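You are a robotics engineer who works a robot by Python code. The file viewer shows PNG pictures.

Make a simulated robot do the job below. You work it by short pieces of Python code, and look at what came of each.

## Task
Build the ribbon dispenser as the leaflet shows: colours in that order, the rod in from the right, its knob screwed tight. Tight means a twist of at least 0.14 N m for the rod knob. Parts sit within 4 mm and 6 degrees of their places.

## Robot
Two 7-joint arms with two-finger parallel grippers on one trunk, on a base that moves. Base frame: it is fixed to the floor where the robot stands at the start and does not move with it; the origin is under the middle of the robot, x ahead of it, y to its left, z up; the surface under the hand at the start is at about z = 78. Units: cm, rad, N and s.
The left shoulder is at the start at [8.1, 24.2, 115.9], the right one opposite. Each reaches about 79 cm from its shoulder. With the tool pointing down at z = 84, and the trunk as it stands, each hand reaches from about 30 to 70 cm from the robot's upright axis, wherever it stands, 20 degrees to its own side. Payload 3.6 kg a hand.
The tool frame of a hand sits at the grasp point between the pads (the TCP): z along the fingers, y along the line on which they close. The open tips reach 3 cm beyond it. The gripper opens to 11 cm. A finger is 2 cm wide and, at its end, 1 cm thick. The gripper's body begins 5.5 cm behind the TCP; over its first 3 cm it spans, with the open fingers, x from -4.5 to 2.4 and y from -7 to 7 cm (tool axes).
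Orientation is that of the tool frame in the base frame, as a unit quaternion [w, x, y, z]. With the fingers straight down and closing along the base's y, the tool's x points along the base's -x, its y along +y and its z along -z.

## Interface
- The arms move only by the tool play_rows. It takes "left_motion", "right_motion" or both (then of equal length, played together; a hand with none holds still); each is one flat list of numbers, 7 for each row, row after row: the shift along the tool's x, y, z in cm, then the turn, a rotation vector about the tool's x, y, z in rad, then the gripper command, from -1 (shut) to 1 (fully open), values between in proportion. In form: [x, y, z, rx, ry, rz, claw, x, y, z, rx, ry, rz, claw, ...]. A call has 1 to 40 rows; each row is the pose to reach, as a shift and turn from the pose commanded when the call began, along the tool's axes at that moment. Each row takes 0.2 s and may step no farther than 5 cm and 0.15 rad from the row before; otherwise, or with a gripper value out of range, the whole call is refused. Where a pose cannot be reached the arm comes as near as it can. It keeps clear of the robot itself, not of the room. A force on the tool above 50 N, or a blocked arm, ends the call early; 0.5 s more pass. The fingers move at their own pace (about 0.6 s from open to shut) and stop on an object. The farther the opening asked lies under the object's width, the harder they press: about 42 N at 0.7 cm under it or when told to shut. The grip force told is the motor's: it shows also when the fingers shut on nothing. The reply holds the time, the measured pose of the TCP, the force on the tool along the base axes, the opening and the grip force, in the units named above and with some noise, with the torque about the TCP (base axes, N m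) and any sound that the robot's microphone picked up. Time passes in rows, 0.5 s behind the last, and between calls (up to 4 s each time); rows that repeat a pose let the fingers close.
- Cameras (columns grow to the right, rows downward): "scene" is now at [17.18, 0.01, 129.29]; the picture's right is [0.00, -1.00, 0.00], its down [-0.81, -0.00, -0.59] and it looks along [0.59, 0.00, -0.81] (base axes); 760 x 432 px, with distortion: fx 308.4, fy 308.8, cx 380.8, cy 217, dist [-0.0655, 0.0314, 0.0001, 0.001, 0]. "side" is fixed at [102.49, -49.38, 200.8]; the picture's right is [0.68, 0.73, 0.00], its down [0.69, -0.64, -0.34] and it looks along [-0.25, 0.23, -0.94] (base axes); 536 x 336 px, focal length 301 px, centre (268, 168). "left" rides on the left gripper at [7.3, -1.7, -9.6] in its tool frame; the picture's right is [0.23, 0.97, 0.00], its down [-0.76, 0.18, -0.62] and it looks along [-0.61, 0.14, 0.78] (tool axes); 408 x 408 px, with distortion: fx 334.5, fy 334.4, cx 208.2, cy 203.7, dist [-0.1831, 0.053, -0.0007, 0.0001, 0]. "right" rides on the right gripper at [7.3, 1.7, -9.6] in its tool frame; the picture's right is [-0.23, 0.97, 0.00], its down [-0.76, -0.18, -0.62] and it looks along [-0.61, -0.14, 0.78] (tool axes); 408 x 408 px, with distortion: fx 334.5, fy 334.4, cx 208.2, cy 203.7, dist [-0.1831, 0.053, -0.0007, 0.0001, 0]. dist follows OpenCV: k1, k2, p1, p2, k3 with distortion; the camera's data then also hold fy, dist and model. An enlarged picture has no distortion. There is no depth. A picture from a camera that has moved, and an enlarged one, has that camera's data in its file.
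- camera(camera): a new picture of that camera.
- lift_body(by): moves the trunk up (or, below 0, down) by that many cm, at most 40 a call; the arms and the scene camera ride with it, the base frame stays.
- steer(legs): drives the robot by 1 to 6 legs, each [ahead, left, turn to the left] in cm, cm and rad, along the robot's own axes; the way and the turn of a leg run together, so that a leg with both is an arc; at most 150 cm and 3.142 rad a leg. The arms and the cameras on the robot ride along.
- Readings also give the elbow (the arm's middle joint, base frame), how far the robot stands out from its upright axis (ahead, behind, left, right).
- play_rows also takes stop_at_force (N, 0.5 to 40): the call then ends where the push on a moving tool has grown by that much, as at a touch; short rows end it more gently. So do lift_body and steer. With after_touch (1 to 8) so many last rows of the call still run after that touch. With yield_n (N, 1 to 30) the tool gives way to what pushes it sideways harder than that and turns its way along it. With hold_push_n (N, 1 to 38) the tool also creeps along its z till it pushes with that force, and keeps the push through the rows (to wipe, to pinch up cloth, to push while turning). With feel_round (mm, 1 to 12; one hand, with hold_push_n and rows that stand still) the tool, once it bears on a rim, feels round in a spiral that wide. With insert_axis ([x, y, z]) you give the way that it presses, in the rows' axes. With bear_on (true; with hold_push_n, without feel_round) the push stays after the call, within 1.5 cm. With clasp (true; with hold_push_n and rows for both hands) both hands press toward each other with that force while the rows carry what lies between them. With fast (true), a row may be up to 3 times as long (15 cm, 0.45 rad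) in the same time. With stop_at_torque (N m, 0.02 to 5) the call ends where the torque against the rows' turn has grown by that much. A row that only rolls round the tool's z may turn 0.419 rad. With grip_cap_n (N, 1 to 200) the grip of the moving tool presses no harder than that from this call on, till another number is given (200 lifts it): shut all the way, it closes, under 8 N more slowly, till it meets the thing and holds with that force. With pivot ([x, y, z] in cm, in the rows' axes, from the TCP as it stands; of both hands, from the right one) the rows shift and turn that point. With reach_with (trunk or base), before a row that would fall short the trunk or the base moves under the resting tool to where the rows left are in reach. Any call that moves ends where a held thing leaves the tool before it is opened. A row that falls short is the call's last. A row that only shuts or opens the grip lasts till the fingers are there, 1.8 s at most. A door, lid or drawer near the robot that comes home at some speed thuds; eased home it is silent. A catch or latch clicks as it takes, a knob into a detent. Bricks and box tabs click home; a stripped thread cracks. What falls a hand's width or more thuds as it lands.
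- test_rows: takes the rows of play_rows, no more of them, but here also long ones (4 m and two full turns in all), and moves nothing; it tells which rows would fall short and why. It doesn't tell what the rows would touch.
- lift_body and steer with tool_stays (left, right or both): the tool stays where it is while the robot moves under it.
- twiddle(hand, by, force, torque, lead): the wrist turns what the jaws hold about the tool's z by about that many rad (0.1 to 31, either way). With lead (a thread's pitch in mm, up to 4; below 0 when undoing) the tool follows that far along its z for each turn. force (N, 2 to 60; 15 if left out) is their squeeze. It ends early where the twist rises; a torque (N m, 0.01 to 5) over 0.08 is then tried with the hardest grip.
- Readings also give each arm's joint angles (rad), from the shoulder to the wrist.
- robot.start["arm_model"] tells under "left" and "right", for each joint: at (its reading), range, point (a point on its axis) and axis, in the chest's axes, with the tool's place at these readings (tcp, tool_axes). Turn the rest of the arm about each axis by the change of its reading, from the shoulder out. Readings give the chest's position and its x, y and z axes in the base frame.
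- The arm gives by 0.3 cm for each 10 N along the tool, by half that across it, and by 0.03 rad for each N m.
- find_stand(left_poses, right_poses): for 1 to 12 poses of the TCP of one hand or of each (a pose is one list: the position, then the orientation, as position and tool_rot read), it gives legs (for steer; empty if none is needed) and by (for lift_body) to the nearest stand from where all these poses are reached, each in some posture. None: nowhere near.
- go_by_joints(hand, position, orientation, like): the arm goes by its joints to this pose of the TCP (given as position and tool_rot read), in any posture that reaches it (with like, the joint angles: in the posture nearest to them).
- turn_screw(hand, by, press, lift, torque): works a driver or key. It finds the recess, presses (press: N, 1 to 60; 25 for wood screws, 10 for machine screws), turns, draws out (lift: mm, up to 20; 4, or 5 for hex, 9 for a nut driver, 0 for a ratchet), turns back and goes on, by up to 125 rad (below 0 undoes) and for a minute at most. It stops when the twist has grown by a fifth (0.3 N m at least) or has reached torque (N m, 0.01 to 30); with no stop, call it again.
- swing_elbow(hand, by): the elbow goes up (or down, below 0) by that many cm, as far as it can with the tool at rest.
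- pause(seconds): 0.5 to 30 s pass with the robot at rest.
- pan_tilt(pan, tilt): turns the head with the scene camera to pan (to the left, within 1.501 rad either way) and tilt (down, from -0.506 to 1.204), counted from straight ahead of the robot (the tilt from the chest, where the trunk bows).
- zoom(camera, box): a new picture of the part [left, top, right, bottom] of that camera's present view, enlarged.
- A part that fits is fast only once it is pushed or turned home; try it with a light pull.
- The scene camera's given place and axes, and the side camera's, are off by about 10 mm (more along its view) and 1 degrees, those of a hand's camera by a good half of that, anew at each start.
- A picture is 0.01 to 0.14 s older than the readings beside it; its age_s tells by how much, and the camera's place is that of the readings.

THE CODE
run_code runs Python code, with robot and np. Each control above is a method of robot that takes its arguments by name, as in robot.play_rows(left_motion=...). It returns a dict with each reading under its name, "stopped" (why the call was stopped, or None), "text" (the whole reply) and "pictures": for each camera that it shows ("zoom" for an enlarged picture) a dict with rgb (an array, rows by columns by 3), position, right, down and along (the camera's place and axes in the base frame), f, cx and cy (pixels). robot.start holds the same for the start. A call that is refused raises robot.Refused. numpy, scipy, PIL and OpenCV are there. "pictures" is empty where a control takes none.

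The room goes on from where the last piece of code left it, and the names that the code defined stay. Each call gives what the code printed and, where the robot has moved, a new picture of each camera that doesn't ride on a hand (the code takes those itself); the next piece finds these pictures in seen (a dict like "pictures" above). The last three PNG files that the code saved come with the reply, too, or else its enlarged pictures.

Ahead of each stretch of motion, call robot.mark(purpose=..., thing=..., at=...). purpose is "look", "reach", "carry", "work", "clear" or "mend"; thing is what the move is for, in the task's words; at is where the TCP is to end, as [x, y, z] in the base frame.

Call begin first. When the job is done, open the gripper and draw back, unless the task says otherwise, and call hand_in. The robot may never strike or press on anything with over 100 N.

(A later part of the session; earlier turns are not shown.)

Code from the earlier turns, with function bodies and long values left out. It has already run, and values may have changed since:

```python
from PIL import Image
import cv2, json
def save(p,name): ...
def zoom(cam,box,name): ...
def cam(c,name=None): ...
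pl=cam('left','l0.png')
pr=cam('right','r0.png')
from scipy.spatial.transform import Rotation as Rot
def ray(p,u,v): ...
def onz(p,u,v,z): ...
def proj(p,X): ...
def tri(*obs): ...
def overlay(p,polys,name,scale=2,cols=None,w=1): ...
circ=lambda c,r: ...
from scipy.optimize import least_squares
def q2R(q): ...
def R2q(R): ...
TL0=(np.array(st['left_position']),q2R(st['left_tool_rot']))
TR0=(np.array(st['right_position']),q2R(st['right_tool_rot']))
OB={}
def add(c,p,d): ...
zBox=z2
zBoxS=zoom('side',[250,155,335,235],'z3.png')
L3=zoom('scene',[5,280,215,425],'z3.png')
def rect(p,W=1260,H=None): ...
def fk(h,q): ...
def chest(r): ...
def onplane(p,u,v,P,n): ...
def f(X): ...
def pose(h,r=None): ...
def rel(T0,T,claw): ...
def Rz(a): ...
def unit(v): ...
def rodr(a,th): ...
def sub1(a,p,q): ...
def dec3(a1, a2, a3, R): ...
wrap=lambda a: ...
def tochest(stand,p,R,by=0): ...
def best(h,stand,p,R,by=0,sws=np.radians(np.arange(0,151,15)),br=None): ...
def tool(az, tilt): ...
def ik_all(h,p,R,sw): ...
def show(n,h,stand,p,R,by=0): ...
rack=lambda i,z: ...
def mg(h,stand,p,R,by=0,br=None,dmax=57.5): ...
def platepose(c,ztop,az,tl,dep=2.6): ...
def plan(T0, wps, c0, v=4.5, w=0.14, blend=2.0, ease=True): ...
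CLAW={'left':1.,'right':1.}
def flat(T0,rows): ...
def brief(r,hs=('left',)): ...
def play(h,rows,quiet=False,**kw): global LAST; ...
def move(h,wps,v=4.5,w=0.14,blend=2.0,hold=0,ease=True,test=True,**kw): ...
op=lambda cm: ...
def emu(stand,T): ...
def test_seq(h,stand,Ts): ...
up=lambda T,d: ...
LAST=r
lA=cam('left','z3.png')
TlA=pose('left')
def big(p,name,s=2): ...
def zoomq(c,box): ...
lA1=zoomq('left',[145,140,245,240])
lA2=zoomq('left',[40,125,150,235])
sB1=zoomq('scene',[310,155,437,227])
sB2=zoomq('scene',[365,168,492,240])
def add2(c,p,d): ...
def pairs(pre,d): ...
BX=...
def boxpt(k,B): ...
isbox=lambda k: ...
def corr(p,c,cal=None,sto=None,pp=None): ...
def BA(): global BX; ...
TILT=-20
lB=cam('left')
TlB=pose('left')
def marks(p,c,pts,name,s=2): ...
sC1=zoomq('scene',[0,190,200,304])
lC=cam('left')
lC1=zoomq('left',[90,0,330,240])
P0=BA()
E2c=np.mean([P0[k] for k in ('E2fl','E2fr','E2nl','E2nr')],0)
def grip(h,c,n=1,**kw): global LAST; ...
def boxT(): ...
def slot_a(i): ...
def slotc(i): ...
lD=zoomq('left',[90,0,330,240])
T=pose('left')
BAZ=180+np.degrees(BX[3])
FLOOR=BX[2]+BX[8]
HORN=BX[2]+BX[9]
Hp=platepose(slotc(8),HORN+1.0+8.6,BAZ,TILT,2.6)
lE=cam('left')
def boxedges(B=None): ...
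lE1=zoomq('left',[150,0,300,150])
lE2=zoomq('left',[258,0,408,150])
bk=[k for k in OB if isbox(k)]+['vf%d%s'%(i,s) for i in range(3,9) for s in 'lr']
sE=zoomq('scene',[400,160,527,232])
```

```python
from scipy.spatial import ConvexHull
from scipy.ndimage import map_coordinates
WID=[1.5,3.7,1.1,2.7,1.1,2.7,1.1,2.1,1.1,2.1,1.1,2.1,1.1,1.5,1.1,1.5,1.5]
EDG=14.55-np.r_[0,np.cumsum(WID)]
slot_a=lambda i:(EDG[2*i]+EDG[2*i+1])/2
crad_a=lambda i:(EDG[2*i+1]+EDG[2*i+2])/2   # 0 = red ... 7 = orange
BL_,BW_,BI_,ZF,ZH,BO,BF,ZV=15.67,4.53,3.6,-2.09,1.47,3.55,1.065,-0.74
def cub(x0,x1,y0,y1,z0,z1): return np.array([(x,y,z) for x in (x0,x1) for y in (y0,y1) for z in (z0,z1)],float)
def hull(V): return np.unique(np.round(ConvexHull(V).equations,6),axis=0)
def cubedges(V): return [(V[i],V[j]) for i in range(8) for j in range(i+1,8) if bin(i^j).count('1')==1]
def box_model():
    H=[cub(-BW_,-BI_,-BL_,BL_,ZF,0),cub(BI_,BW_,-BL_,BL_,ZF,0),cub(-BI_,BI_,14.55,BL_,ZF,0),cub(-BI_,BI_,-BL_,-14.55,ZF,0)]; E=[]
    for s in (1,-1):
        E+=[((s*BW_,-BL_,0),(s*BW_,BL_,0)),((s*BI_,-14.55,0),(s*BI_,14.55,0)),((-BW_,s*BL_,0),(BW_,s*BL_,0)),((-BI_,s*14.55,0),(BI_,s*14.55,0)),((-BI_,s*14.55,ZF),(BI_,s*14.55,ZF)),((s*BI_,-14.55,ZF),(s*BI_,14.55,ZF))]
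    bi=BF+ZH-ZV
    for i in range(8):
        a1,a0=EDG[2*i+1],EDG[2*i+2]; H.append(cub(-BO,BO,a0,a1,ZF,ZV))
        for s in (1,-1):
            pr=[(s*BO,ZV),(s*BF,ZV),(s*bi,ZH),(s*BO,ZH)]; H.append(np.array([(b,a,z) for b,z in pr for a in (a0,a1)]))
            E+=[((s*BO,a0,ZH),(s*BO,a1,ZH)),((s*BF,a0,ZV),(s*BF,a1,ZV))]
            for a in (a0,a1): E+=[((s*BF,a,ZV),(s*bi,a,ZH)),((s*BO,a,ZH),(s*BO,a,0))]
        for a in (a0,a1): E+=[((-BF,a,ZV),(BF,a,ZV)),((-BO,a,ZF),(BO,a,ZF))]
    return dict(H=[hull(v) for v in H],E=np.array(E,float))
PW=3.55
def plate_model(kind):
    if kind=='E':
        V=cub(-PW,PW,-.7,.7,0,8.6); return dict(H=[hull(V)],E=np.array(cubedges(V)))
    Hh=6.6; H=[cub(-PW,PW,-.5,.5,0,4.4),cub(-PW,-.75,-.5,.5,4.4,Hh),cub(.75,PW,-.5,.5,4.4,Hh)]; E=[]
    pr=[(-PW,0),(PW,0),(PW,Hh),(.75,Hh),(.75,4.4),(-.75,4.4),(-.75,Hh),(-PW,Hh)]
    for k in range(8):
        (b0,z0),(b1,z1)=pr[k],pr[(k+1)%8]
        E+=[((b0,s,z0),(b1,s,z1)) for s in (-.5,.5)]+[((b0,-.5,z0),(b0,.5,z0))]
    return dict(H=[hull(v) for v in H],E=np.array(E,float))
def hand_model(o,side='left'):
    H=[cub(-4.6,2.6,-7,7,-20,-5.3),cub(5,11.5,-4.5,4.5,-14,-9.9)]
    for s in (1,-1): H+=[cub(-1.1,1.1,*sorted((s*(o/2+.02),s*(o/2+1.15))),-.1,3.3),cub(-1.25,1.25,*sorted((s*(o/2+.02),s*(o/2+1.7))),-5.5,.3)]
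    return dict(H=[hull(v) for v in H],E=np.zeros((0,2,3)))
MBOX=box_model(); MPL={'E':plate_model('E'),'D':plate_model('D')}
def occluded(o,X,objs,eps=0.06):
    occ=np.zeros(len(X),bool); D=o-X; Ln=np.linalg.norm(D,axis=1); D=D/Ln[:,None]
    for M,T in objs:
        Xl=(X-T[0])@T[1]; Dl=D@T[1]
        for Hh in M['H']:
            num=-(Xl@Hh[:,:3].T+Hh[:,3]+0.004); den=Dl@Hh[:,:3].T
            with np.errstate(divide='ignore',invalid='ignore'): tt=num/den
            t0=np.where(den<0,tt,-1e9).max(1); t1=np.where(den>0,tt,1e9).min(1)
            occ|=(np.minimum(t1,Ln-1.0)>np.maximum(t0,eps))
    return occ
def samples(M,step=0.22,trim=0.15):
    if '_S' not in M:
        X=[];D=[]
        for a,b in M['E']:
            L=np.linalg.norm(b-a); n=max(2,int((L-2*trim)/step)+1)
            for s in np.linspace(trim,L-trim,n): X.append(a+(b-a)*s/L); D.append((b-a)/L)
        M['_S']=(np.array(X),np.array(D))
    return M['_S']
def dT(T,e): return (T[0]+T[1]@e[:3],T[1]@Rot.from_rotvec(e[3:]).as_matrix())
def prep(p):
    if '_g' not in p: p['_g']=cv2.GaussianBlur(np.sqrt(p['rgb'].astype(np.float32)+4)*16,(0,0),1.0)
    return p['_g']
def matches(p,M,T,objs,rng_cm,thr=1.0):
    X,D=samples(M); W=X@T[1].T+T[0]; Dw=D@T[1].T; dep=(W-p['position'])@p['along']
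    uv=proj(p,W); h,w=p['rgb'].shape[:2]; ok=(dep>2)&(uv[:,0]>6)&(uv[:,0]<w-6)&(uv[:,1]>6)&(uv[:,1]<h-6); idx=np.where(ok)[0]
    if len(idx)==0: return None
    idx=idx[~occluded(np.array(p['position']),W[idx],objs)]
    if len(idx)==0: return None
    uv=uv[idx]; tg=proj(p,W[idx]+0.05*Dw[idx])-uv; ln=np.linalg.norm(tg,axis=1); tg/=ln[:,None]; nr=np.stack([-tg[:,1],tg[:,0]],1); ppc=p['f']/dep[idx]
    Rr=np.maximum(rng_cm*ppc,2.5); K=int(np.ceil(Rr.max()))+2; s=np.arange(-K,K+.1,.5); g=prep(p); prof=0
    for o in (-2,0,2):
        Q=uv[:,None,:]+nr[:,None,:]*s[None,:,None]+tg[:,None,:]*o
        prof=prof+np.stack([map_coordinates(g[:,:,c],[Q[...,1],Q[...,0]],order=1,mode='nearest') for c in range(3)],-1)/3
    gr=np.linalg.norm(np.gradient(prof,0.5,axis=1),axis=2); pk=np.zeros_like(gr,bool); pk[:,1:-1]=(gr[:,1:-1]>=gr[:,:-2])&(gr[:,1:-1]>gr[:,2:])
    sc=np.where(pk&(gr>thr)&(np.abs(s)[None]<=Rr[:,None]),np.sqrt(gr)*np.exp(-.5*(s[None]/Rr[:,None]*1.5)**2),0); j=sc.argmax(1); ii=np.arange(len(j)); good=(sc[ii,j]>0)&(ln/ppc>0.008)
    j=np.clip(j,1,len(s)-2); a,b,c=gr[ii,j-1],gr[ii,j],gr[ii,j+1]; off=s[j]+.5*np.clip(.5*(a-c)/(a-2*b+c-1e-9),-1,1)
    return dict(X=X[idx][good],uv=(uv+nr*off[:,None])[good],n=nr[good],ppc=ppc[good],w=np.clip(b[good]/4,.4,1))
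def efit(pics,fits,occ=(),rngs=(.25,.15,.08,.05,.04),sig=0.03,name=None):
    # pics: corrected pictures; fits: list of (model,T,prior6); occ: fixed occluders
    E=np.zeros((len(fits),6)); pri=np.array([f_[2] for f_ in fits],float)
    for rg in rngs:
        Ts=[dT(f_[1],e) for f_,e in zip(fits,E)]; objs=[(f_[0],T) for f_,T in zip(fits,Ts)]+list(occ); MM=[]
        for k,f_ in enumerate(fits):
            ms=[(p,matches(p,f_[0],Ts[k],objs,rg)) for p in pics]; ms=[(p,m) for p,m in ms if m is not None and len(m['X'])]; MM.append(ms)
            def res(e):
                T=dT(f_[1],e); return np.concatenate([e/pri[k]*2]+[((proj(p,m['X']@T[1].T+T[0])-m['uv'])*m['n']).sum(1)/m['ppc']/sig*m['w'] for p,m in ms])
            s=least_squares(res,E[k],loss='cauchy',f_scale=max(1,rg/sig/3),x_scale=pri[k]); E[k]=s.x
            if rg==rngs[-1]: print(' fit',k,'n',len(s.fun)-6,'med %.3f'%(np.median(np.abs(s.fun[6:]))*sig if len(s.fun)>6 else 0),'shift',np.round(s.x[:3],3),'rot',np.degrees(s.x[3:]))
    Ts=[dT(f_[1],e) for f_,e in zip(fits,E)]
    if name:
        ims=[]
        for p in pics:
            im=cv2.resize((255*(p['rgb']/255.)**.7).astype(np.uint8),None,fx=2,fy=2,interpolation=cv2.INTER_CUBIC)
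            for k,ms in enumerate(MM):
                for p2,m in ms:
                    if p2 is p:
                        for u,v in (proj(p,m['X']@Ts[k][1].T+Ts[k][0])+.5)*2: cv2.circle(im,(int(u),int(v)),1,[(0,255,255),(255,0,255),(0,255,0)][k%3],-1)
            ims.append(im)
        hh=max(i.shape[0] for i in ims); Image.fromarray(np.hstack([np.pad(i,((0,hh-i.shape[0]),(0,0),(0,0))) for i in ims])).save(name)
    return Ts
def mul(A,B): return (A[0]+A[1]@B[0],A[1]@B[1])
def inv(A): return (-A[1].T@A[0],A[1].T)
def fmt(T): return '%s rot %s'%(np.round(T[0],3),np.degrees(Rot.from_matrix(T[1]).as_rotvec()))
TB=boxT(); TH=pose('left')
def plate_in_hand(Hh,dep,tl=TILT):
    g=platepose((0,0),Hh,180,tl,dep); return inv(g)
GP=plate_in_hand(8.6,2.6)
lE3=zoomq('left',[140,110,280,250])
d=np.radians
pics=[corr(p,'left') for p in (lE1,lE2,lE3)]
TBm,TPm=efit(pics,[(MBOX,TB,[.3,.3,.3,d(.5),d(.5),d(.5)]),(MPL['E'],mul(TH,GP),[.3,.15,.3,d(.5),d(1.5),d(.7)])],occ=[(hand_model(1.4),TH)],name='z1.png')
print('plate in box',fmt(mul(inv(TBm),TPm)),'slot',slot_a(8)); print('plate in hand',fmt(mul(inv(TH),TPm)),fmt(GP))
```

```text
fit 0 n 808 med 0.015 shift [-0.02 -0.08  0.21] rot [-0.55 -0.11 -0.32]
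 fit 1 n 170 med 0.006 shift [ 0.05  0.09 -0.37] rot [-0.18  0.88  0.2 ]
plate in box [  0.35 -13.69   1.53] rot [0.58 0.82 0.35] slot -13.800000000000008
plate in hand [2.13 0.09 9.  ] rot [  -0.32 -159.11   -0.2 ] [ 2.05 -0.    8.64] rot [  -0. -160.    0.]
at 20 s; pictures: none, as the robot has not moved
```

View /workdir/runs/start0/z1.png

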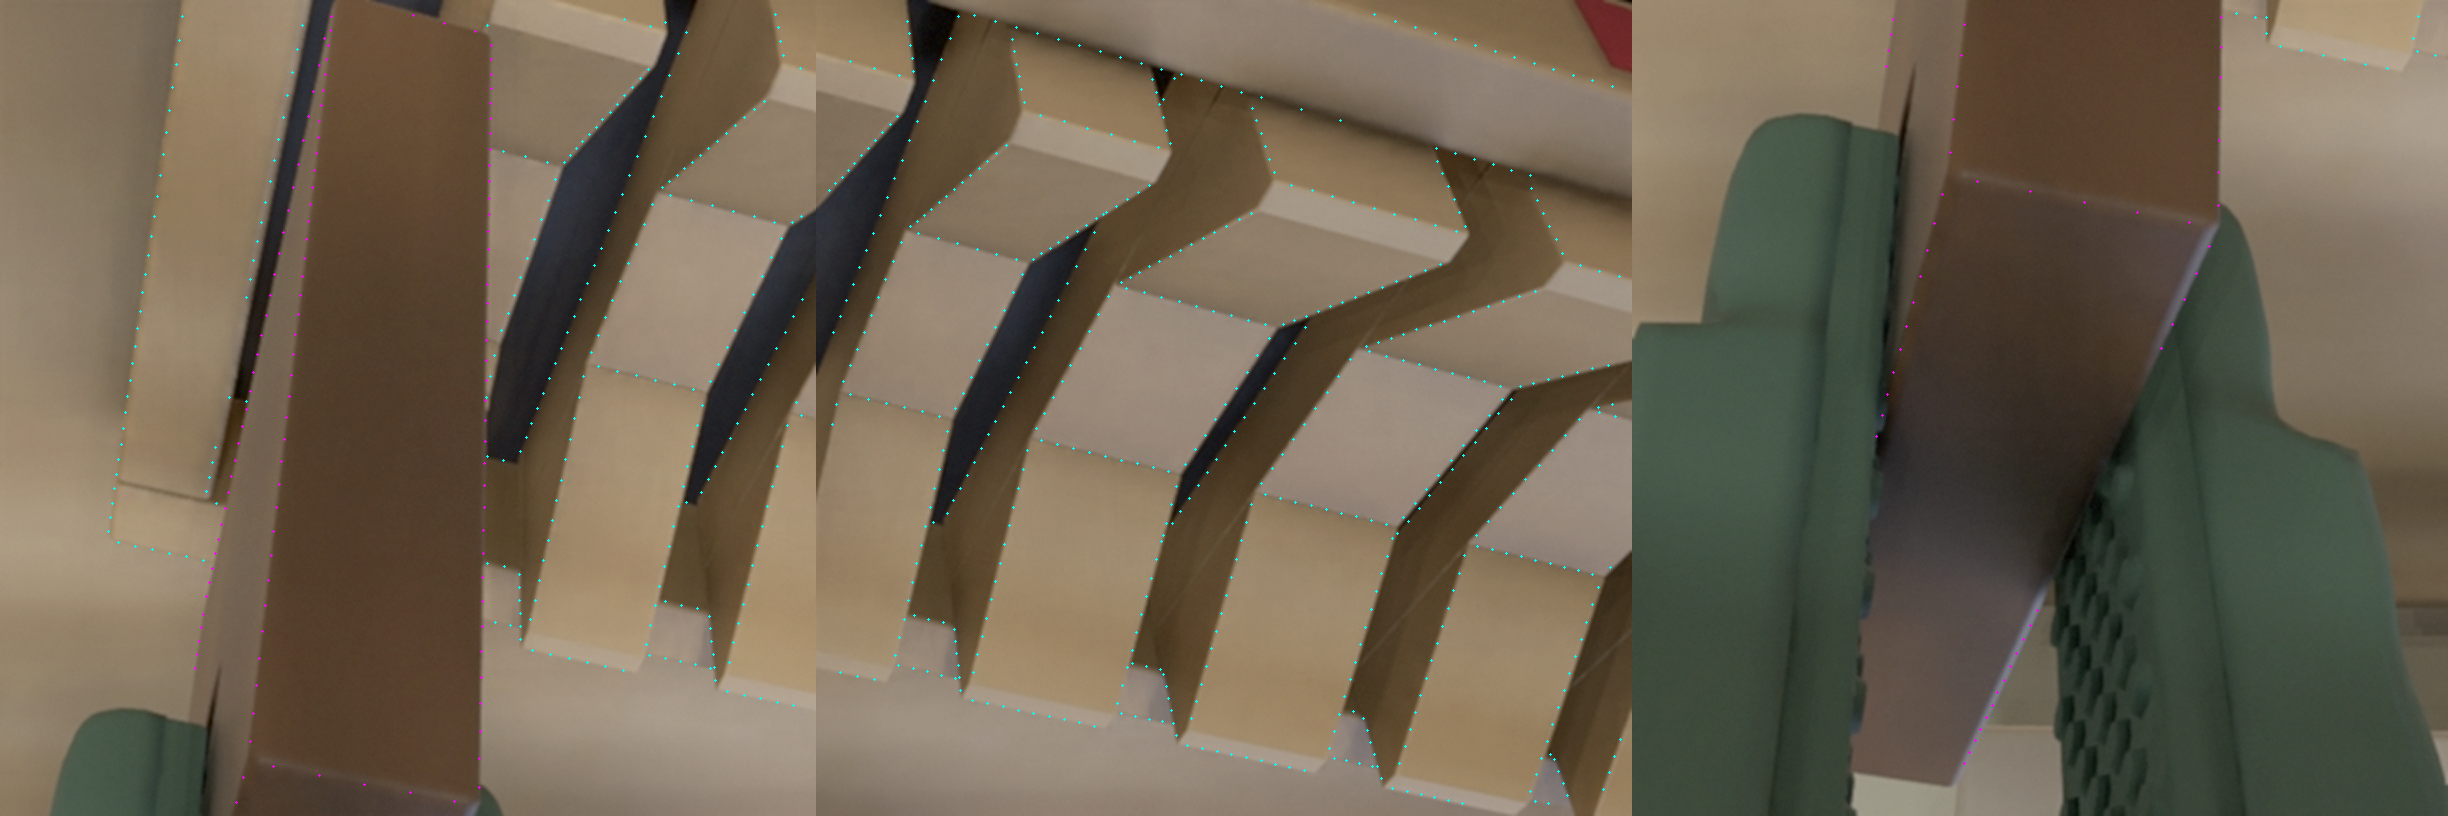

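```python
def reframe(p,T):
    q=dict(p); q['position']=T[0]+T[1]@p['position']
    for k in ('right','down','along'): q[k]=T[1]@p[k]
    return q
rad=np.radians
occ=[(hand_model(1.4),TH),(MPL['E'],TPm)]
TBs,=efit([corr(sE,'scene')],[(MBOX,TB,[.3,.3,.3,rad(.3),rad(.3),rad(.3)])],occ=occ,name='z1.png')
ph=[reframe(p,inv(TBm)) for p in pics]; ps=reframe(corr(sE,'scene'),inv(TBs))
print('near top l',tri((ph[0],480/2,800/2),(ps,696/2,258/2)),tri((ph[2],588/2,220/2),(ps,696/2,258/2)))
print('near top r',tri((ph[0],255/2,757/2),(ps,786/2,277/2)),tri((ph[2],323/2,170/2),(ps,786/2,277/2)))
print('near bot l',tri((ph[0],490/2,36/2),(ps,590/2,628/2)))
print('near bot r',tri((ph[0],335/2,-3/2),(ps,671/2,647/2)))
print('cams',ph[0]['position'],ps['position'])
for uv in [(220,772),(321,787)]:
    o,dd=ray(ph[2],uv[0]/2,uv[1]/2); print([o+dd*(b-o[0])/dd[0] for b in (3.55,3.8)])
print(fmt(mul(inv(TBm),TH)),fmt(mul(inv(TBs),TH)))
```

```text
fit 0 n 501 med 0.014 shift [-0.25 -0.03  0.3 ] rot [ 0.01 -0.25 -0.12]
near top l (array([ -3.1 , -13.11,  10.23]), [0.05, 0.05]) (array([ -3.11, -13.11,  10.24]), [0.05, 0.05])
near top r (array([ -2.98, -14.45,  10.13]), [0.05, 0.05]) (array([ -2.96, -14.45,  10.11]), [0.05, 0.05])
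near bot l (array([ -3.32, -13.07,   1.87]), [0.0, 0.0])
near bot r (array([ -3.29, -14.41,   1.84]), [0.01, 0.01])
cams [-10.18 -15.36  16.66] [-44.43 -11.79  48.58]
[array([  3.55, -13.99,  10.46]), array([  3.8 , -13.97,  10.35])]
[array([  3.55, -13.18,  10.47]), array([  3.8 , -13.14,  10.36])]
[ -0.73 -13.91  10.72] rot [ -0.01 159.93   1.09] [ -0.52 -13.85  10.77] rot [  0.12 160.08   0.26]
at 20 s; pictures: z1.png
```

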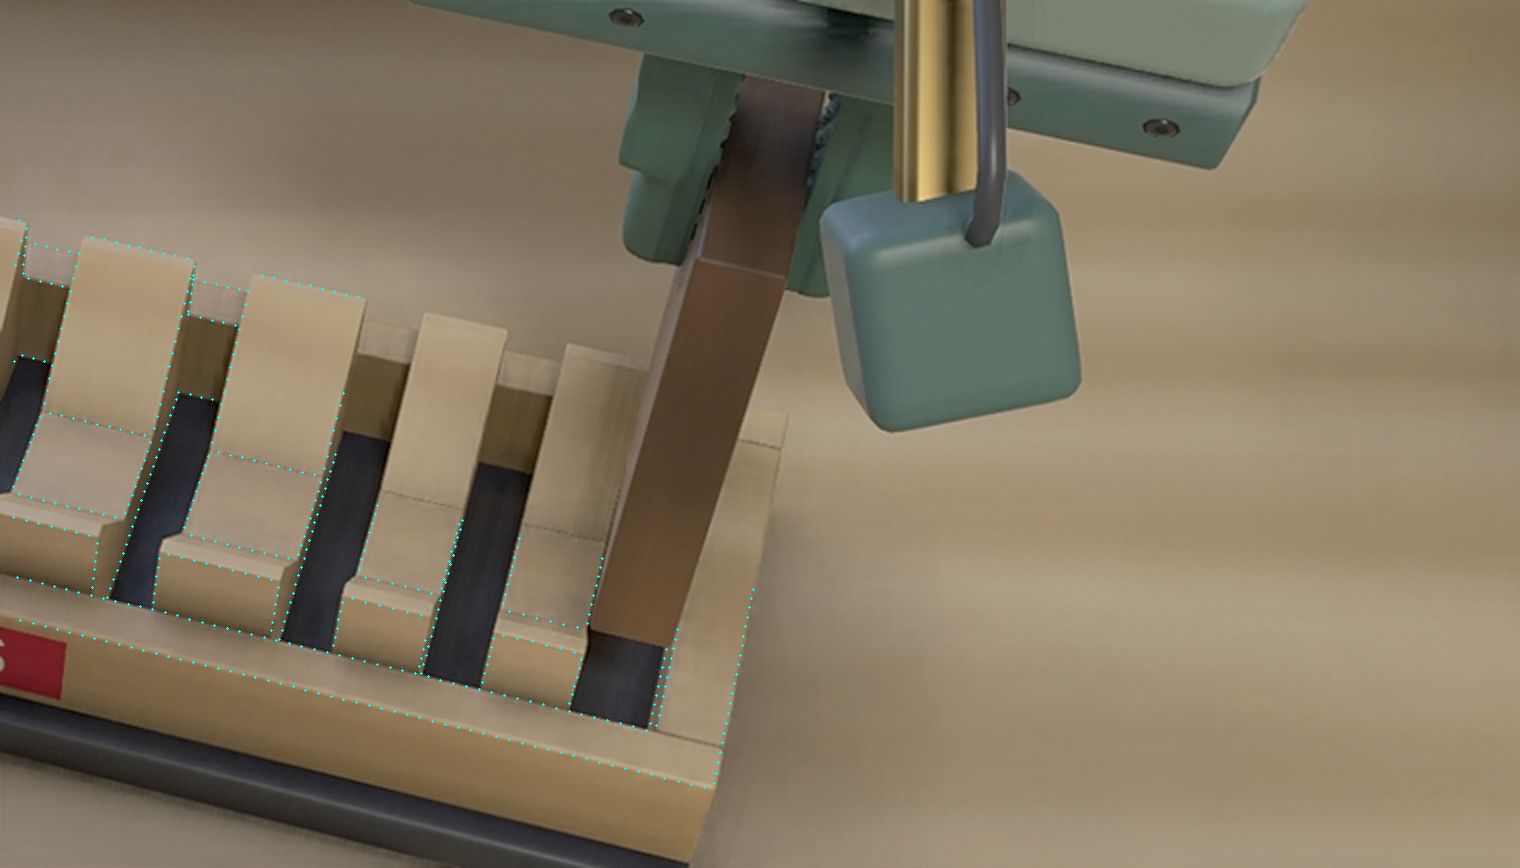

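```python
def vert(p,uv,P):
    o,dd=ray(p,uv[0]/2,uv[1]/2); k=((P-o)[:2]@dd[:2])/(dd[:2]@dd[:2]); X=o+k*dd; return round(P[2]-X[2],2),round(np.linalg.norm((X-P)[:2]),2)
c_=corr(sC1,'scene')
for k,uv in dict(E2fr=(1085,321),E2nr=(1061,358),E1fr=(1010,441),E1nr=(985,483),D1fr=(924,578),D1nr=(905,611)).items(): print(k,vert(c_,uv,P0[k]))
c_=corr(lC1,'left'); print(vert(c_,(430,17),P0['E2nl']),vert(c_,(529,42),P0['E2fl']))
DIM=dict(BL=15.67,BW=4.53,BI=3.6,ZF=-2.09,ZH=1.47,BO=3.55,BF=1.065,ZV=-0.74,BN=3.2)
def box_model(Dm,hulls=True):
    BL_,BW_,BI_,ZF,ZH,BO,BF,ZV,bi=[Dm[k] for k in ('BL','BW','BI','ZF','ZH','BO','BF','ZV','BN')]
    H=[cub(-BW_,-BI_,-BL_,BL_,ZF,0),cub(BI_,BW_,-BL_,BL_,ZF,0),cub(-BI_,BI_,14.55,BL_,ZF,0),cub(-BI_,BI_,-BL_,-14.55,ZF,0)]; E=[]
    for s in (1,-1):
        E+=[((s*BW_,-BL_,0),(s*BW_,BL_,0)),((s*BI_,-14.55,0),(s*BI_,14.55,0)),((-BW_,s*BL_,0),(BW_,s*BL_,0)),((-BI_,s*14.55,0),(BI_,s*14.55,0)),((-BI_,s*14.55,ZF),(BI_,s*14.55,ZF)),((s*BI_,-14.55,ZF),(s*BI_,14.55,ZF)),((s*BW_,-BL_,ZF),(s*BW_,BL_,ZF))]
    for i in range(8):
        a1,a0=EDG[2*i+1],EDG[2*i+2]; H.append(cub(-BO,BO,a0,a1,ZF,ZV))
        for s in (1,-1):
            pr=[(s*BO,ZV),(s*BF,ZV),(s*bi,ZH),(s*BO,ZH)]; H.append(np.array([(b,a,z) for b,z in pr for a in (a0,a1)]))
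            E+=[((s*BO,a0,ZH),(s*BO,a1,ZH)),((s*bi,a0,ZH),(s*bi,a1,ZH)),((s*BF,a0,ZV),(s*BF,a1,ZV))]
            for a in (a0,a1): E+=[((s*BF,a,ZV),(s*bi,a,ZH)),((s*BO,a,ZH),(s*BO,a,0))]
        for a in (a0,a1): E+=[((-BF,a,ZV),(BF,a,ZV)),((-BO,a,ZF),(BO,a,ZF))]
    return dict(H=[hull(v) for v in H] if hulls else None,E=np.array(E,float))
def edge_param(M,X):
    A=M['E'][:,0]; Dv=M['E'][:,1]-A; s=np.einsum('nek,ek->ne',X[:,None]-A[None],Dv)/(Dv**2).sum(1); dist=np.linalg.norm(A[None]+np.clip(s,0,1)[...,None]*Dv[None]-X[:,None],axis=2); j=dist.argmin(1); return j,s[np.arange(len(X)),j]
views=[([corr(p,'scene') for p in (sB1,sB2)],[(hand_model(11),TlA)]),([corr(p,'left') for p in (lA1,lA2)],[(hand_model(11),TlA)]),(pics[:2],occ),([corr(zBox,'scene')],[]),([corr(dict(L3,stand=0),'scene')],[(hand_model(11),TR0)]),([corr(zBoxS,'side')],[])]
VE=np.zeros((len(views),6)); keys=list(DIM); dv=np.array([DIM[k] for k in keys]); pri=np.array([.3,.3,.3,rad(.3),rad(.3),rad(.3)])
for rg in (.25,.15,.1,.06,.05):
    M=box_model(dict(zip(keys,dv))); ms=[]
    for vi,(ps_,oc) in enumerate(views):
        T=dT(TB,VE[vi])
        for p in ps_:
            m=matches(p,M,T,[(M,T)]+oc,rg); m['j'],m['s']=edge_param(M,m['X']); ms.append((vi,p,m))
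    def res(x):
        E=box_model(dict(zip(keys,x[:9])),False)['E']; V=x[9:].reshape(-1,6); r=[(V/pri).ravel()*2]
        for vi,p,m in ms:
            T=dT(TB,V[vi]); X=E[m['j'],0]+m['s'][:,None]*(E[m['j'],1]-E[m['j'],0]); r.append(((proj(p,X@T[1].T+T[0])-m['uv'])*m['n']).sum(1)/m['ppc']/.025*m['w'])
        return np.concatenate(r)
    s=least_squares(res,np.r_[dv,VE.ravel()],loss='cauchy',f_scale=max(1,rg/.075),x_scale='jac'); dv=s.x[:9]; VE=s.x[9:].reshape(-1,6)
    print(rg,dict(zip(keys,np.round(dv,3).tolist())),np.median(np.abs(s.fun))*.025)
print(np.c_[VE[:,:3],np.degrees(VE[:,3:])])
```

```text
E2fr (np.float64(8.53), np.float64(0.03))
E2nr (np.float64(8.43), np.float64(0.01))
E1fr (np.float64(8.53), np.float64(0.06))
E1nr (np.float64(8.52), np.float64(0.01))
D1fr (np.float64(6.51), np.float64(0.07))
D1nr (np.float64(6.51), np.float64(0.04))
(np.float64(8.29), np.float64(0.1)) (np.float64(8.29), np.float64(0.03))
0.25 {'BL': 15.702, 'BW': 4.564, 'BI': 3.638, 'ZF': -2.102, 'ZH': 1.492, 'BO': 3.576, 'BF': 1.054, 'ZV': -0.732, 'BN': 3.275} 0.015471417152292812
0.15 {'BL': 15.704, 'BW': 4.563, 'BI': 3.64, 'ZF': -2.1, 'ZH': 1.49, 'BO': 3.582, 'BF': 1.052, 'ZV': -0.731, 'BN': 3.275} 0.014175211521925577
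0.1 {'BL': 15.703, 'BW': 4.568, 'BI': 3.646, 'ZF': -2.098, 'ZH': 1.487, 'BO': 3.586, 'BF': 1.052, 'ZV': -0.735, 'BN': 3.278} 0.013326595670425405
0.06 {'BL': 15.703, 'BW': 4.571, 'BI': 3.649, 'ZF': -2.096, 'ZH': 1.484, 'BO': 3.589, 'BF': 1.051, 'ZV': -0.739, 'BN': 3.28} 0.012711495075364516
0.05 {'BL': 15.703, 'BW': 4.571, 'BI': 3.649, 'ZF': -2.096, 'ZH': 1.484, 'BO': 3.589, 'BF': 1.05, 'ZV': -0.739, 'BN': 3.28} 0.012718302242255348
[[-0.18 -0.03  0.22  0.02  0.31 -0.07]
 [-0.09  0.01  0.09  0.16  0.09  0.06]
 [-0.   -0.05  0.18 -0.25  0.13 -0.12]
 [-0.09  0.01  0.07  0.16  0.22  0.02]
 [-0.29  0.19  0.32  0.33  0.04  0.13]
 [-0.01 -0.    0.7   0.02  0.14  0.18]]
at 20 s; pictures: none, as the robot has not moved
```

```python
DIM=dict(zip(keys,dv)); MBOX=box_model(DIM)
def plate_model(kind,PW=3.56,bev=0.025):
    if kind=='E':
        V=cub(-PW,PW,-.7+bev,.7-bev,bev,8.5-bev); return dict(H=[hull(V)],E=np.array(cubedges(V)))
    Hh=6.5-bev; y=.5-bev; H=[cub(-PW,PW,-y,y,bev,4.3),cub(-PW,-.77,-y,y,4.3,Hh),cub(.77,PW,-y,y,4.3,Hh)]; E=[]
    pr=[(-PW,bev),(PW,bev),(PW,Hh),(.77,Hh),(.77,4.3),(-.77,4.3),(-.77,Hh),(-PW,Hh)]
    for k in range(8):
        (b0,z0),(b1,z1)=pr[k],pr[(k+1)%8]
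        E+=[((b0,s,z0),(b1,s,z1)) for s in (-y,y)]+[((b0,-y,z0),(b0,y,z0))]
    return dict(H=[hull(v) for v in H],E=np.array(E,float))
def samples(M,step=0.22,trim=0.15):
    if '_S' not in M:
        X=[];D=[]
        for a,b in M['E']:
            L=np.linalg.norm(b-a); n=max(10 if len(M['E'])<30 else 2,int((L-2*trim)/step)+1)
            for s in np.linspace(trim,L-trim,n): X.append(a+(b-a)*s/L); D.append((b-a)/L)
        M['_S']=(np.array(X),np.array(D))
    return M['_S']
MPL={'E':plate_model('E'),'D':plate_model('D')}
TB=dT(TB,VE[2])
TBm,=efit(pics,[(MBOX,TB,[.3,.3,.3,rad(.3),rad(.3),rad(.3)])],occ=occ,rngs=(.1,.06,.04))
TBs,=efit([corr(sE,'scene')],[(MBOX,dT(boxT(),VE[0]),[.3,.3,.3,rad(.3),rad(.3),rad(.3)])],occ=occ,rngs=(.1,.06,.04))
ph=[reframe(p,inv(TBm)) for p in pics]; ps=reframe(corr(sE,'scene'),inv(TBs))
y=.675
ob=[(ph[0],(490,36),(-3.56,y,.025)),(ph[0],(335,-3),(-3.56,-y,.025)),(ph[0],(480,800),(-3.56,y,8.475)),(ph[0],(255,757),(-3.56,-y,8.475)),(ph[2],(321,787),(3.56,y,8.475)),
    (ps,(696,258),(-3.56,y,8.475)),(ps,(786,277),(-3.56,-y,8.475)),(ps,(590,628),(-3.56,y,.025)),(ps,(671,647),(-3.56,-y,.025))]
T0=mul(inv(TBm),mul(TH,plate_in_hand(8.5,2.6))); print('expected',fmt(T0))
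for use in (ob[:5],ob):
    def res(e):
        T=dT(T0,e); return np.concatenate([proj(p,T[0]+T[1]@X)[0]-np.array(uv)/2 for p,uv,X in use])
    s=least_squares(res,np.zeros(6)); T1=dT(T0,s.x); print(fmt(T1),s.fun.round(1))
lE4=zoomq('left',[180,0,260,80]); ph.append(reframe(corr(lE4,'left'),inv(TBm)))
THb=mul(inv(TBm),TH)
for pp in (ph[:1]+ph[2:],ph[:1]+ph[2:]+[ps]):
    T2,=efit(pp,[(MPL['E'],T1,[.3,.15,.3,rad(.5),rad(1.5),rad(.7)])],occ=[(hand_model(1.5),THb)],rngs=(.1,.06,.04,.03)); print(fmt(T2),'in hand',fmt(mul(inv(THb),T2)))
print('hand in box',fmt(THb), 'box',fmt(TBm))
```

```text
fit 0 n 903 med 0.014 shift [-0.  0.  0.] rot [-0.    0.01  0.  ]
 fit 0 n 600 med 0.010 shift [ 0.02  0.01 -0.02] rot [-0.   -0.04  0.02]
expected [  0.23 -13.81   2.11] rot [ 0.45 -0.31 -0.06]
[  0.17 -13.75   1.98] rot [ 0.24 -0.1  -0.1 ] [-0.1  1.1 -0.1 -0.8  1.1  0.7 -1.1 -0.6  0.3 -0.4]
[  0.16 -13.75   1.97] rot [ 0.24 -0.02 -0.09] [-0.   0.7 -0.1 -1.2  1.   0.9 -1.1 -0.4  0.4 -0.9 -0.4  0.5  0.   1.   0.4 -1.9  0.2 -1.6]
 fit 0 n 275 med 0.005 shift [-0.04  0.    0.04] rot [ 0.1  -0.09  0.26]
[  0.12 -13.75   2.01] rot [ 0.33 -0.11  0.17] in hand [2.16 0.06 8.6 ] rot [  -0.35 -159.8    -0.11]
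 fit 0 n 305 med 0.006 shift [-0.04  0.    0.03] rot [ 0.1  -0.05  0.24]
[  0.12 -13.75   2.  ] rot [ 0.34 -0.07  0.15] in hand [2.17 0.06 8.61] rot [  -0.32 -159.76   -0.11]
hand in box [ -0.84 -13.87  10.82] rot [  0.19 159.69   0.62] box [ 86.66 -19.91  80.8 ] rot [-0.25  0.13  3.47]
at 20 s; pictures: 181_zoom.png
```

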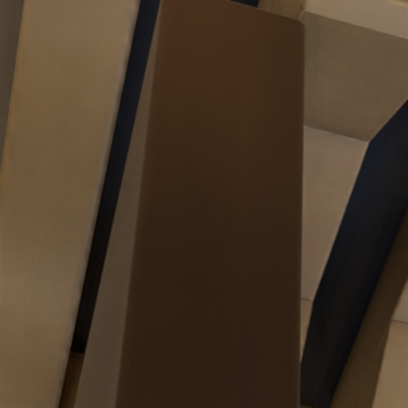

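```python
ST=dict(TB=TBm,GP=mul(inv(THb),T2),kind='E',placed=[])
MOUNT=None
def hpose():
    return pose('left')
def placed_objs(TBx): return [(MPL[k],mul(TBx,(np.array([0,slot_a(i),DIM['ZF']]),np.eye(3)))) for k,i in ST['placed']]
def measure(name=None,rngs=(.2,.12,.07,.04),fitplate=True,o=None):
    TH=pose('left'); zs=[zoomq('left',b) for b in ([140,0,290,150],[258,0,408,150],[20,0,170,150],[140,110,280,250])]
    pics=[corr(p,'left') for p in zs]; kind=ST['kind']; hm=(hand_model(o or (1.5 if kind=='E' else 1.1)),TH)
    TP=mul(TH,ST['GP']); oc=[hm]+placed_objs(ST['TB'])
    if fitplate: TP,=efit([pics[0],pics[3]],[(MPL[kind],TP,[.2,.05,.2,rad(.3),rad(1),rad(.3)])],occ=[hm],rngs=rngs,name=name and 'z2.png')
    TBm,=efit(pics[:3],[(MBOX,ST['TB'],[.2,.2,.2,rad(.25),rad(.25),rad(.25)])],occ=oc+[(MPL[kind],TP)],rngs=rngs)
    if name: efit(pics[:2],[(MBOX,TBm,[1e-4]*6),(MPL[kind],TP,[1e-4]*6)],occ=oc,rngs=(.04,),name=name)
    ST['TB']=TBm; ST['GP']=mul(inv(TH),TP); Tpb=mul(inv(TBm),TP); print('plate in box',fmt(Tpb),' in hand',fmt(ST['GP']),' box',fmt(TBm)); return Tpb
def hand_for(b,a,z,rot=(0,0,0)): return mul(mul(ST['TB'],(np.array([b,a,z],float),Rot.from_rotvec(rad(rot)).as_matrix())),inv(ST['GP']))
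def lower(a,zs,b=0,force=5,**kw):
    rows=[(*hand_for(b,a,z),CLAW['left']) for z in zs]; r=play('left',rows,stop_at_force=force,**kw)
    print('plate by kinematics',fmt(mul(inv(ST['TB']),mul(pose('left'),ST['GP'])))); return r
robot.mark(purpose='carry',thing='end plate',at=list(hand_for(0,slot_a(8),-2.1)[0]))
lower(slot_a(8)-.03,[1.95,1.8,1.6,1.4,1.2,.9,.6,.4])
measure('z1.png')
```

```text
left t 21.6 p [ 86.53 -33.69  90.26] F [-0.5, 0.3, -0.2] T [0.01, 0.06, -0.02] open 1.36 g 41.9 elb [62.86, -10.62, 111.38] q [ 1.59  0.06 -1.6   1.18  1.59 -1.57  1.63]
  >> None ["left joints allow a turn about the tool's z of: [4.538, -1.396]"]
plate by kinematics [ -0.01 -13.74   0.57] rot [-0.14 -0.17  0.18]
 fit 0 n 101 med 0.011 shift [ 0.02 -0.01 -0.13] rot [-0.26 -0.06  0.51]
 fit 0 n 794 med 0.012 shift [ 0.01 -0.07  0.02] rot [-0.   -0.04  0.04]
 fit 0 n 783 med 0.012 shift [0. 0. 0.] rot [-0. -0.  0.]
 fit 1 n 52 med 0.014 shift [-0. -0. -0.] rot [-0. -0.  0.]
plate in box [ -0.01 -13.68   0.42] rot [-0.4  -0.18  0.65]  in hand [2.19 0.05 8.74] rot [  -1.09 -159.81   -0.35]  box [ 86.67 -19.98  80.82] rot [-0.25  0.09  3.51]
at 22 s; pictures: scene, side, z2.png, z1.png
```

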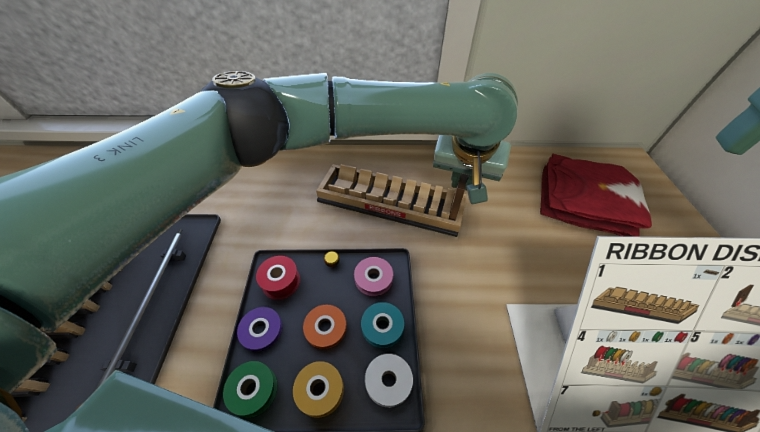

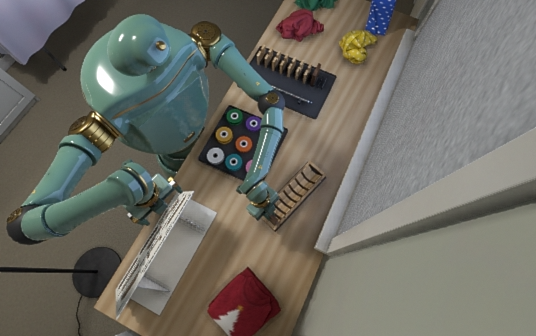

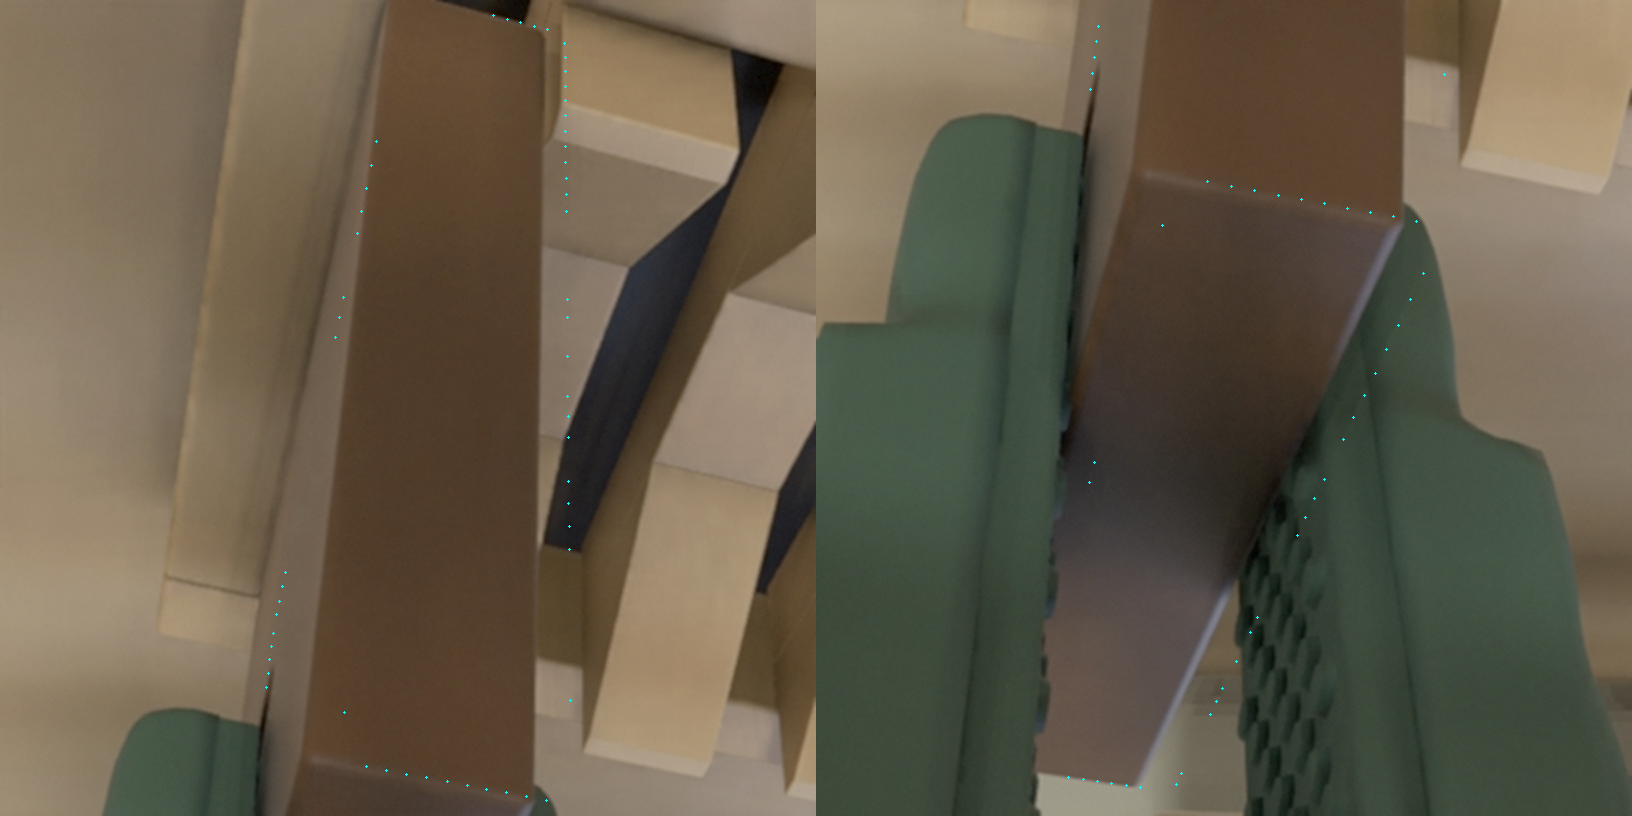

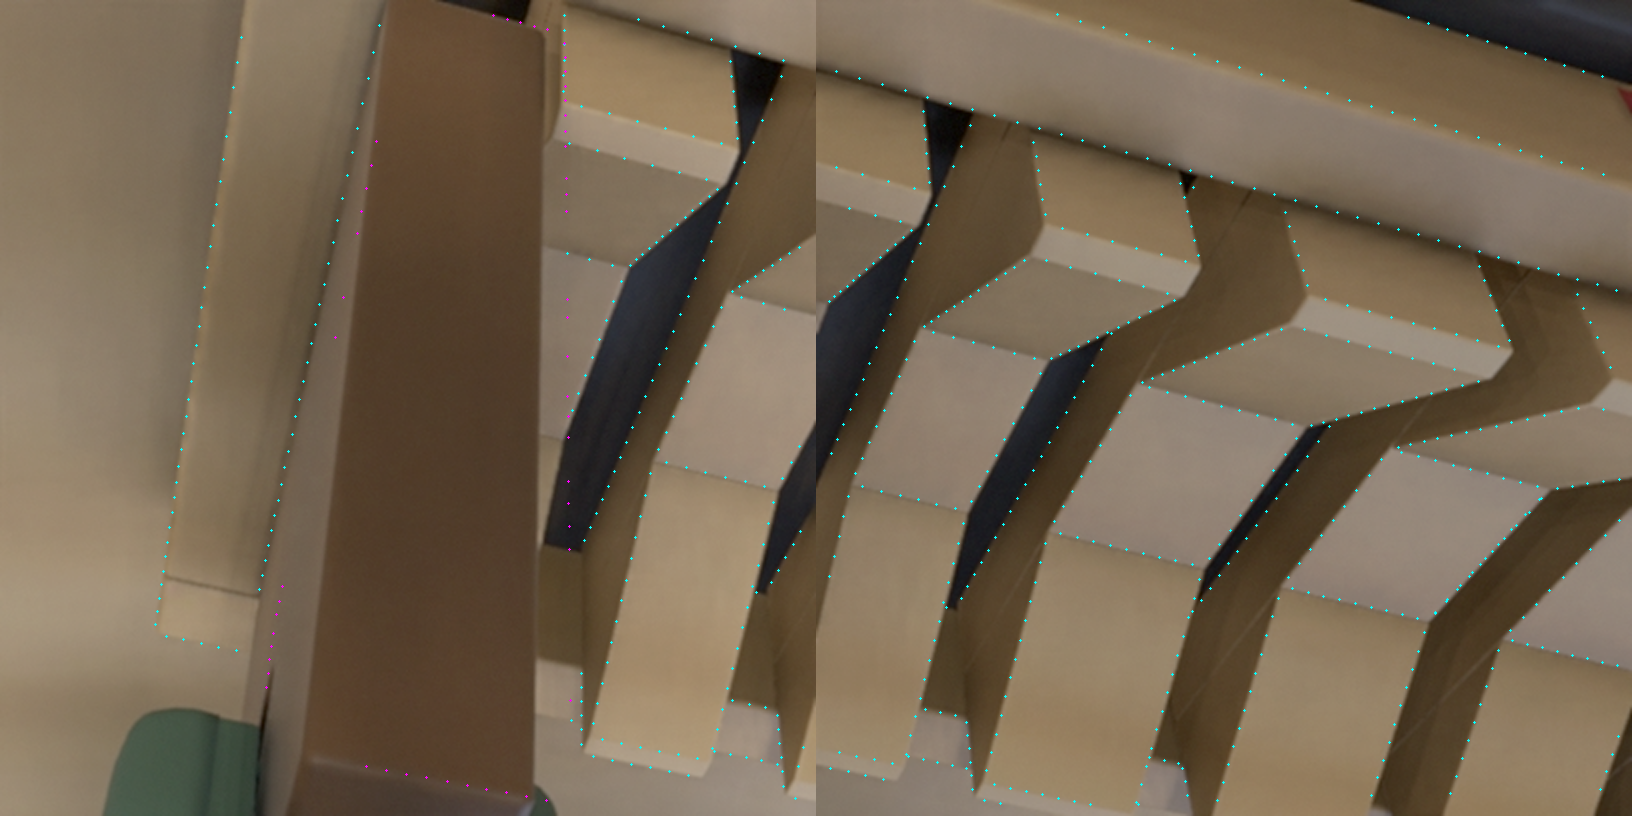

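```python
print(LAST['left_position'],LAST['left_tool_rot'])
def camT(p):
    U,_,Vt=np.linalg.svd(np.stack([p['right'],p['down'],p['along']],1).astype(float)); return np.array(p['position'],float),U@Vt
for i in range(3):
    q=robot.camera(camera='left'); print([k for k in q.keys()][:6], q.get('left_position'),q.get('left_tool_rot'),q.get('time_s'),q['pictures']['left']['position'])
print(q['text'])
for T,p in [(TL0,pl),(TlA,lA),(TlB,lB),(TH,lE1),(pose('left'),q['pictures']['left'])]: print(fmt(mul(inv(T),camT(p))))
```

```text
[86.53, -33.69, 90.26] [0.176, -0.03, 0.984, 0.003]
['stopped', 'text', 'taken', 'pictures'] None None None [ 76.46 -36.02  96.72]
['stopped', 'text', 'taken', 'pictures'] None None None [ 76.46 -36.02  96.72]
['stopped', 'text', 'taken', 'pictures'] None None None [ 76.46 -36.02  96.72]
taken
[ 7.31 -1.53 -9.51] rot [-32.29 -25.73  73.78]
[ 7.29 -1.69 -9.66] rot [-32.56 -25.73  73.82]
[ 7.28 -1.79 -9.47] rot [-32.47 -25.81  73.85]
[ 7.29 -1.53 -9.73] rot [-32.51 -25.8   73.76]
[ 7.33 -1.75 -9.58] rot [-32.57 -25.8   73.76]
at 22 s; pictures: none, as the robot has not moved
```

```python
Ms=[mul(inv(T),camT(p)) for T,p in [(TL0,pl),(TlA,lA),(TlB,lB),(TH,lE1),(pose('left'),q['pictures']['left'])]]
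def nomR(right,along):
    z=unit(along); x=np.array(right)-z*(z@right); x=unit(x); return np.stack([x,np.cross(z,x),z],1)
MOUNT={'left':(np.array([7.3,-1.7,-9.6]),Rot.from_matrix(np.array([m[1] for m in Ms])).mean().as_matrix())}
Sm=np.diag([1,-1,1.]); MOUNT['right']=(np.array([7.3,1.7,-9.6]),Sm@MOUNT['left'][1]@np.diag([-1,1,1.]))
print(MOUNT['left'][1].T.round(3).tolist(), MOUNT['right'][1].T.round(3).tolist(), fmt(mul(inv(TR0),camT(pr))), fmt(MOUNT['right']))
def rpose(h,r=None):
    r=r or LAST; return np.array(r[h+'_position'],float),q2R(r[h+'_tool_rot'])
def pose(h): return mul(camT(robot.camera(camera=h)['pictures'][h]),inv(MOUNT[h]))
THc=mul(camT(lE1),inv(MOUNT['left']))
ST['GP']=mul(inv(THc),mul(TBm,T2)); print(fmt(ST['GP'])); GPE=ST['GP']
measure('z1.png')
```

```text
[[0.227, 0.974, -0.0], [-0.762, 0.177, -0.623], [-0.606, 0.141, 0.782]] [[-0.227, 0.974, 0.0], [-0.762, -0.177, -0.623], [-0.606, -0.141, 0.782]] [ 7.13  1.63 -9.56] rot [-27.39 -34.77  98.88] [ 7.3  1.7 -9.6] rot [-27.38 -34.5   98.73]
[ 2.19 -0.12  8.74] rot [  -0.28 -159.72   -0.11]
 fit 0 n 196 med 0.005 shift [-0.01  0.01  0.01] rot [0.07 0.29 0.01]
 fit 0 n 810 med 0.012 shift [ 0.  0. -0.] rot [ 0.01 -0.    0.  ]
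 fit 0 n 799 med 0.012 shift [0. 0. 0.] rot [-0. -0.  0.]
 fit 1 n 126 med 0.004 shift [ 0.  0. -0.] rot [0. 0. 0.]
plate in box [ -0.01 -13.87   0.42] rot [-0.04  0.13  0.17]  in hand [ 2.19 -0.11  8.73] rot [  -0.28 -159.43   -0.01]  box [ 86.67 -19.98  80.82] rot [-0.25  0.09  3.51]
at 22 s; pictures: z2.png, z1.png
```

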